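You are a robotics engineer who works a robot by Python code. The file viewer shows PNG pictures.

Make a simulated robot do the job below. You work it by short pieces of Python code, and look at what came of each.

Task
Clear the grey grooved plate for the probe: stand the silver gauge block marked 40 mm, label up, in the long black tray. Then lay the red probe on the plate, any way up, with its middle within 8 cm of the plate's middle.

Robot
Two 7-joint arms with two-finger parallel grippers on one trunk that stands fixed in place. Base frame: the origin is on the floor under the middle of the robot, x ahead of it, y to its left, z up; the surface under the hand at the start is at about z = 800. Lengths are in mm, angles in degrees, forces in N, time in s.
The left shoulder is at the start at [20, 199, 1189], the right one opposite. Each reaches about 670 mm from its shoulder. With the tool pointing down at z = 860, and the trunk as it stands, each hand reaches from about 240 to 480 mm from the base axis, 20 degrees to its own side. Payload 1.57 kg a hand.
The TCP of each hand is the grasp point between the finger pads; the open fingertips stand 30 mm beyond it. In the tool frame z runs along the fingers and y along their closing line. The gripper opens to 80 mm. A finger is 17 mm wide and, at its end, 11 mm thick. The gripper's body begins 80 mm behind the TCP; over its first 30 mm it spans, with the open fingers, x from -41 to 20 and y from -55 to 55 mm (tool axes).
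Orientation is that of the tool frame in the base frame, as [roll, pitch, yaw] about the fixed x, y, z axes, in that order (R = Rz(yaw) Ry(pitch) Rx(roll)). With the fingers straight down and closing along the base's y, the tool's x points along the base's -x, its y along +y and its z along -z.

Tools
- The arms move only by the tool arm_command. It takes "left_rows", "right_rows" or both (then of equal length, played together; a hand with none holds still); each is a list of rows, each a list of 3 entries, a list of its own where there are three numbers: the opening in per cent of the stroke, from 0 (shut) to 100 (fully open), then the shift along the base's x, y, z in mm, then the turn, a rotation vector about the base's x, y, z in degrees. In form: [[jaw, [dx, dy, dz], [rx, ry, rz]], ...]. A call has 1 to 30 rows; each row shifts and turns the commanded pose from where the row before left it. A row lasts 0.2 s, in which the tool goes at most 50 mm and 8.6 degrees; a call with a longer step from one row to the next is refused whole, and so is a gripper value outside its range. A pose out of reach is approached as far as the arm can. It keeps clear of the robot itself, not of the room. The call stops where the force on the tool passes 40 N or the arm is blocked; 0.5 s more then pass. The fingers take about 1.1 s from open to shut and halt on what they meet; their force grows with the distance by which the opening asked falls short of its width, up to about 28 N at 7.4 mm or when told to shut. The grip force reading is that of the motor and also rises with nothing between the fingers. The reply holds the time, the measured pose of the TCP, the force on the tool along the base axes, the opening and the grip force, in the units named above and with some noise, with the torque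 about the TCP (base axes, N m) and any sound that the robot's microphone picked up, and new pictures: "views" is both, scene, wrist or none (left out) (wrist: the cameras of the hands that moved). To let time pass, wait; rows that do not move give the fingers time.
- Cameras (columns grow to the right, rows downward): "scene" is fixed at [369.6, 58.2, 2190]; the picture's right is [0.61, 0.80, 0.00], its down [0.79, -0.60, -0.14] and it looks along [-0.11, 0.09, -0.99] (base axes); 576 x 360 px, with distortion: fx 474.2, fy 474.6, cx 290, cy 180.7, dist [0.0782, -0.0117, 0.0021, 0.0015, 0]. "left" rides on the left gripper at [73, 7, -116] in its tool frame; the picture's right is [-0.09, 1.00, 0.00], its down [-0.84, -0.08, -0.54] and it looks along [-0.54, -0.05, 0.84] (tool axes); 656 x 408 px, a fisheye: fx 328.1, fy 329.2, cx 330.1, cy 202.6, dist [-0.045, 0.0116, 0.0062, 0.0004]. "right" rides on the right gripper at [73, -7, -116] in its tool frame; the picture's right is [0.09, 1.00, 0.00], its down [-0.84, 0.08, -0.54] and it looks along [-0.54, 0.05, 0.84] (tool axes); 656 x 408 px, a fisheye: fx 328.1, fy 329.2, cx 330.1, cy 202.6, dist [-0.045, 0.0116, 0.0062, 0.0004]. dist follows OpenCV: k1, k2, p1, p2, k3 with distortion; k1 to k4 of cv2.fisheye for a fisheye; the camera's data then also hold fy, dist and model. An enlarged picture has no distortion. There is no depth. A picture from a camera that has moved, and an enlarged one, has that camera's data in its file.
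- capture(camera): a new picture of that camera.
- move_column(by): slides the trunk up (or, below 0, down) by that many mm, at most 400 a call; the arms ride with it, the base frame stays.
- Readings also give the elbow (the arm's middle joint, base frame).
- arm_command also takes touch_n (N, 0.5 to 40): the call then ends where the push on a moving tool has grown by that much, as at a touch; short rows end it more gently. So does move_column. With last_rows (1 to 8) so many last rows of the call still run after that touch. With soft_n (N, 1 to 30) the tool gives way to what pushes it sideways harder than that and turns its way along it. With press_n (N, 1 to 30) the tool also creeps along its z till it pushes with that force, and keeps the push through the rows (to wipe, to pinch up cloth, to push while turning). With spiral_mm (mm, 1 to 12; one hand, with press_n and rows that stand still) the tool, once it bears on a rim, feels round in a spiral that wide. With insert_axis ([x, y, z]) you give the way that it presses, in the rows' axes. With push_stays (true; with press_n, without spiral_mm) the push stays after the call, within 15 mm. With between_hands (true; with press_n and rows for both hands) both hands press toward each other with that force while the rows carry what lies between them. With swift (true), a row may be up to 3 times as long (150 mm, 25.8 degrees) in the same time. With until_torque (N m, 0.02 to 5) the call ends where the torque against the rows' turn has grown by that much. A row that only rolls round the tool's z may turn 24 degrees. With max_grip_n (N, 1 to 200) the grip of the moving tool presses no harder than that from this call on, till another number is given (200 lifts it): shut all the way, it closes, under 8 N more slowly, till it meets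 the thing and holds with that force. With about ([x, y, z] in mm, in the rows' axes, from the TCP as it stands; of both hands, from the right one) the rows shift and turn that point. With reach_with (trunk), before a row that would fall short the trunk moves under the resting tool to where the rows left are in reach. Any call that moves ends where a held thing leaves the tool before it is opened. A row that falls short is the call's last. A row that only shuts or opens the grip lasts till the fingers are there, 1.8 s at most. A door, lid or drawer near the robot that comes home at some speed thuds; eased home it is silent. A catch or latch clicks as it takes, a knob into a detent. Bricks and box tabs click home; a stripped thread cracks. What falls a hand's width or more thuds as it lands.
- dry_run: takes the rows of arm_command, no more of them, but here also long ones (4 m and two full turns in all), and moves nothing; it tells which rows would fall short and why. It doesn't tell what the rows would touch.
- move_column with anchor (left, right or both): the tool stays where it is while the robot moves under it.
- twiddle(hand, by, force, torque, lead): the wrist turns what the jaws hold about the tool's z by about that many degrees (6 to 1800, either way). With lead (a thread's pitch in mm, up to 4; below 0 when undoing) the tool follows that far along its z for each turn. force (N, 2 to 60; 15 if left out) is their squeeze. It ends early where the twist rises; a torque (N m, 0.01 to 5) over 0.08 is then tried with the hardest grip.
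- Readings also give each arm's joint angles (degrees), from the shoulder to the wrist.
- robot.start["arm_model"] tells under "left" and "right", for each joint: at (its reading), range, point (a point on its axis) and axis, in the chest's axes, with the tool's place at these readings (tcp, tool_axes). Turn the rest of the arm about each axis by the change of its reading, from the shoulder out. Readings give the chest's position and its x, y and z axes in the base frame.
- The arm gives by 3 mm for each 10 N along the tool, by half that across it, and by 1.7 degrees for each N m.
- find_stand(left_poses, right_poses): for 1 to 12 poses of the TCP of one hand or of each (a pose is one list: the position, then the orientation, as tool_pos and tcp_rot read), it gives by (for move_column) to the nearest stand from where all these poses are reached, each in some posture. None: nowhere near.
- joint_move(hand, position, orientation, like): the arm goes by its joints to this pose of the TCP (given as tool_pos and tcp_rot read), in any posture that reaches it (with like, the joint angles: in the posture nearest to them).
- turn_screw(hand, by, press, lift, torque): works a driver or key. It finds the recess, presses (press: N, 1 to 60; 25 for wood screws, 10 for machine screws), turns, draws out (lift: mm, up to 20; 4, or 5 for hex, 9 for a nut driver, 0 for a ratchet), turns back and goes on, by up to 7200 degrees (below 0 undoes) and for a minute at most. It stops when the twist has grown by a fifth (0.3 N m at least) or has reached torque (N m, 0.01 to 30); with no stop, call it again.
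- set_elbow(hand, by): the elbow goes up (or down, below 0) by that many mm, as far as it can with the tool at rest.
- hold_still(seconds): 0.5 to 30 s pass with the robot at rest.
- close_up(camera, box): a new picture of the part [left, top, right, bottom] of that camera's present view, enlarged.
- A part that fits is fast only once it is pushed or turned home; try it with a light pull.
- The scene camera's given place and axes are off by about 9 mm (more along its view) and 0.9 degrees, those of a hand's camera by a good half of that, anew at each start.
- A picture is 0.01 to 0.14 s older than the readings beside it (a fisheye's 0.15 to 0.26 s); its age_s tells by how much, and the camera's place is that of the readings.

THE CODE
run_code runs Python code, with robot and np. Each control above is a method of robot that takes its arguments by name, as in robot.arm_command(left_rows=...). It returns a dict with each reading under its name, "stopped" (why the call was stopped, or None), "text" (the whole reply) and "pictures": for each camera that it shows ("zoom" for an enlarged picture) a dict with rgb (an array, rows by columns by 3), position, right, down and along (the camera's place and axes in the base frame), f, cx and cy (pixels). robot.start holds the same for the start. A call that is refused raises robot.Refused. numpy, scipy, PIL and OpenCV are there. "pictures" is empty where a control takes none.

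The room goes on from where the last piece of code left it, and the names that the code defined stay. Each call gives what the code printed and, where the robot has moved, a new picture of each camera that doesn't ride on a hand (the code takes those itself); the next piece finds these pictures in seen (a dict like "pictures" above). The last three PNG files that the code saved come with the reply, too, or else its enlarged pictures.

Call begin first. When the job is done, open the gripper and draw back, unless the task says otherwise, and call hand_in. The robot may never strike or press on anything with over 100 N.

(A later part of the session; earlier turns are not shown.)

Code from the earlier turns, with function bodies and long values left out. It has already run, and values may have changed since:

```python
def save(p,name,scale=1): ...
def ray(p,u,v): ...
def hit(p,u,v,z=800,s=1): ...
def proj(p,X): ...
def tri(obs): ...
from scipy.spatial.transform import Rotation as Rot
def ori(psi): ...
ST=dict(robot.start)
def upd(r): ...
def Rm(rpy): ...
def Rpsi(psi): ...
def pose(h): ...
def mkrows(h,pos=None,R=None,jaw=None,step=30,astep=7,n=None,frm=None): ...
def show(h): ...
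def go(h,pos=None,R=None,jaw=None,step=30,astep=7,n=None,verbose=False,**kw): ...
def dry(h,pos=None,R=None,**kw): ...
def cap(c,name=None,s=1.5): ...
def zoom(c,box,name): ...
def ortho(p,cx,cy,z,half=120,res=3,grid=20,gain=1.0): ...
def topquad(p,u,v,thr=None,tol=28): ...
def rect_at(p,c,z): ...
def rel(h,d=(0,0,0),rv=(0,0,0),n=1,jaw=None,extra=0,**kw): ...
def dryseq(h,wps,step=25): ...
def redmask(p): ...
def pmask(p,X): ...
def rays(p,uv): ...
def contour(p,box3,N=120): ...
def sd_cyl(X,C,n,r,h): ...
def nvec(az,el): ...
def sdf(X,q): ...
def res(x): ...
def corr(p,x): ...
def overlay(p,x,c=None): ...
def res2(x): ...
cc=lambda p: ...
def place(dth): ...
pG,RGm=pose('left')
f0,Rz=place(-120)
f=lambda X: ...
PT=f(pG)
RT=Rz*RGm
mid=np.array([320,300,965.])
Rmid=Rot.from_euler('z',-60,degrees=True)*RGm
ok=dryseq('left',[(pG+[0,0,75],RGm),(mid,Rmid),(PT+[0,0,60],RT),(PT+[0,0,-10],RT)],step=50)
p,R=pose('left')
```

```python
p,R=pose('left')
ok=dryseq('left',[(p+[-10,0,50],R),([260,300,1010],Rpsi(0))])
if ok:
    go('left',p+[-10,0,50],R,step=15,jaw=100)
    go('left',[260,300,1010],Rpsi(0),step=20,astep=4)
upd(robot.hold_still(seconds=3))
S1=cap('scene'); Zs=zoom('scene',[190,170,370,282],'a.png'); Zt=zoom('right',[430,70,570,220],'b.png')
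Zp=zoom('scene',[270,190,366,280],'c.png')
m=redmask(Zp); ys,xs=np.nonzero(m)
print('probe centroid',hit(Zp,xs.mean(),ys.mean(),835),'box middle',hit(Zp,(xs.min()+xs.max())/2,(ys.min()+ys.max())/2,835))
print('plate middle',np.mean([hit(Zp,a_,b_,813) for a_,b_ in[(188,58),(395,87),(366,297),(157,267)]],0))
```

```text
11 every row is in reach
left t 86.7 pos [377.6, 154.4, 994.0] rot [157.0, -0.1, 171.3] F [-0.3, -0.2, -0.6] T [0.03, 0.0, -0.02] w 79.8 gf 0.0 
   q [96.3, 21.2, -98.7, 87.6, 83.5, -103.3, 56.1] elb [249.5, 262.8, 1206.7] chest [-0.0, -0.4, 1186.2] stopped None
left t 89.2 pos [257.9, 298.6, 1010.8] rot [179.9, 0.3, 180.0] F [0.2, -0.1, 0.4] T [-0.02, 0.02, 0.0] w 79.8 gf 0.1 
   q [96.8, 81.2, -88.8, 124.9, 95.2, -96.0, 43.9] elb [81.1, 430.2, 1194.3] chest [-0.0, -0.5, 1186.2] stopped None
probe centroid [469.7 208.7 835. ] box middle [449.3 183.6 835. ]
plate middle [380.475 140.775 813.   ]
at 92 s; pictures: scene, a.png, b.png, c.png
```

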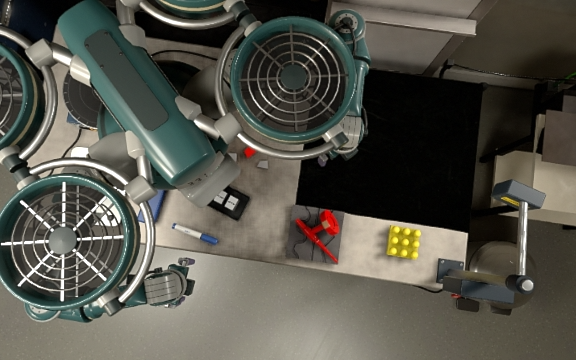

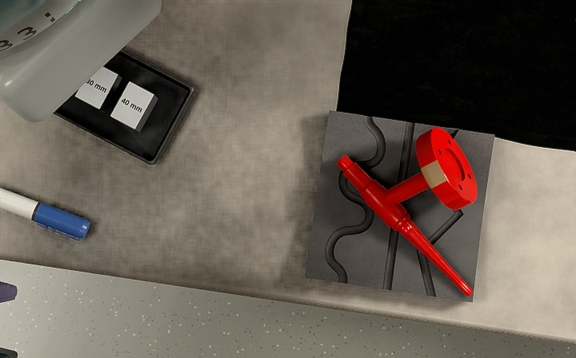

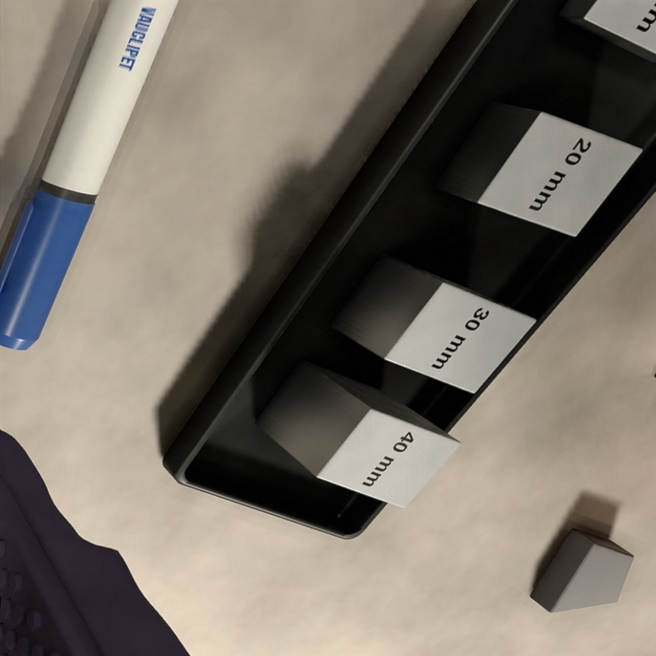

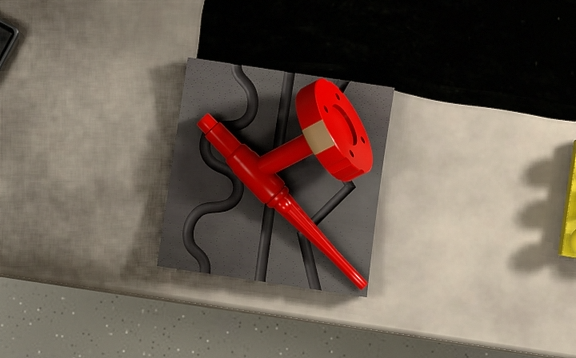

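```python
def strict(p):
    a=p['rgb'].astype(float); return (a[...,0]>70)&(a[...,0]>2.2*a[...,1])&(a[...,0]>2.2*a[...,2])
pm=np.mean([hit(Zp,a_,b_,813) for a_,b_ in[(188,58),(395,87),(366,297),(157,267)]],0)
upd(robot.hold_still(seconds=4))
Zq=zoom('scene',[270,190,366,280],'c.png')
for p in(Zp,Zq):
    ys,xs=np.nonzero(strict(p)); c1=hit(p,xs.mean(),ys.mean(),835); c2=hit(p,(xs.min()+xs.max())/2,(ys.min()+ys.max())/2,835)
    print(c1,np.linalg.norm((c1-pm)[:2]).round(1),c2,np.linalg.norm((c2-pm)[:2]).round(1))
show('left');show('right')
```

```text
[381.9 160.9 835. ] 20.2 [387.7 140.9 835. ] 7.2
[382.  160.9 835. ] 20.2 [387.7 140.9 835. ] 7.2
left t 96.2 pos [258.0, 298.8, 1010.7] rot [179.9, 0.3, 180.0] F [0.0, 0.6, -0.1] T [-0.01, 0.03, -0.01] w 79.8 gf 0.0 
   q [96.8, 81.2, -88.8, 124.9, 95.1, -96.0, 43.9] elb [81.1, 430.2, 1194.3] chest [-0.1, -0.4, 1186.2] stopped None
right t 96.2 pos [290.1, -193.8, 989.7] rot [179.7, 0.2, -140.2] F [-0.2, 0.3, 0.8] T [-0.01, -0.03, -0.02] w 80.0 gf 0.1 
   q [83.8, 56.1, -79.3, 121.3, -89.8, 96.1, -154.9] elb [176.2, -380.1, 1176.7] chest [-0.1, -0.4, 1186.2] stopped None
at 96 s; pictures: scene, c.png
```

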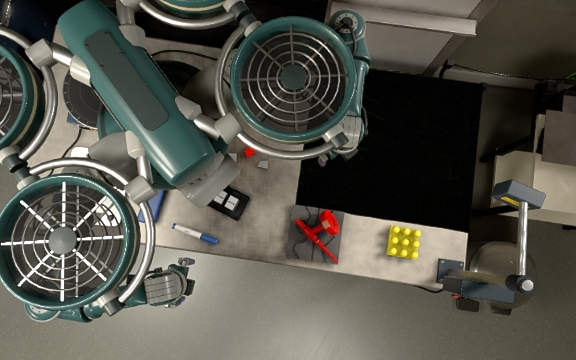

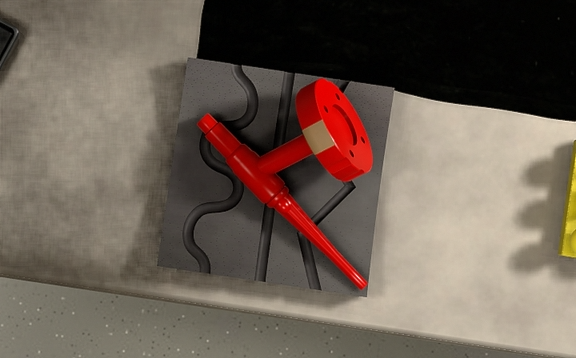

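Request:
hand_in()

```text
Handed in.
```

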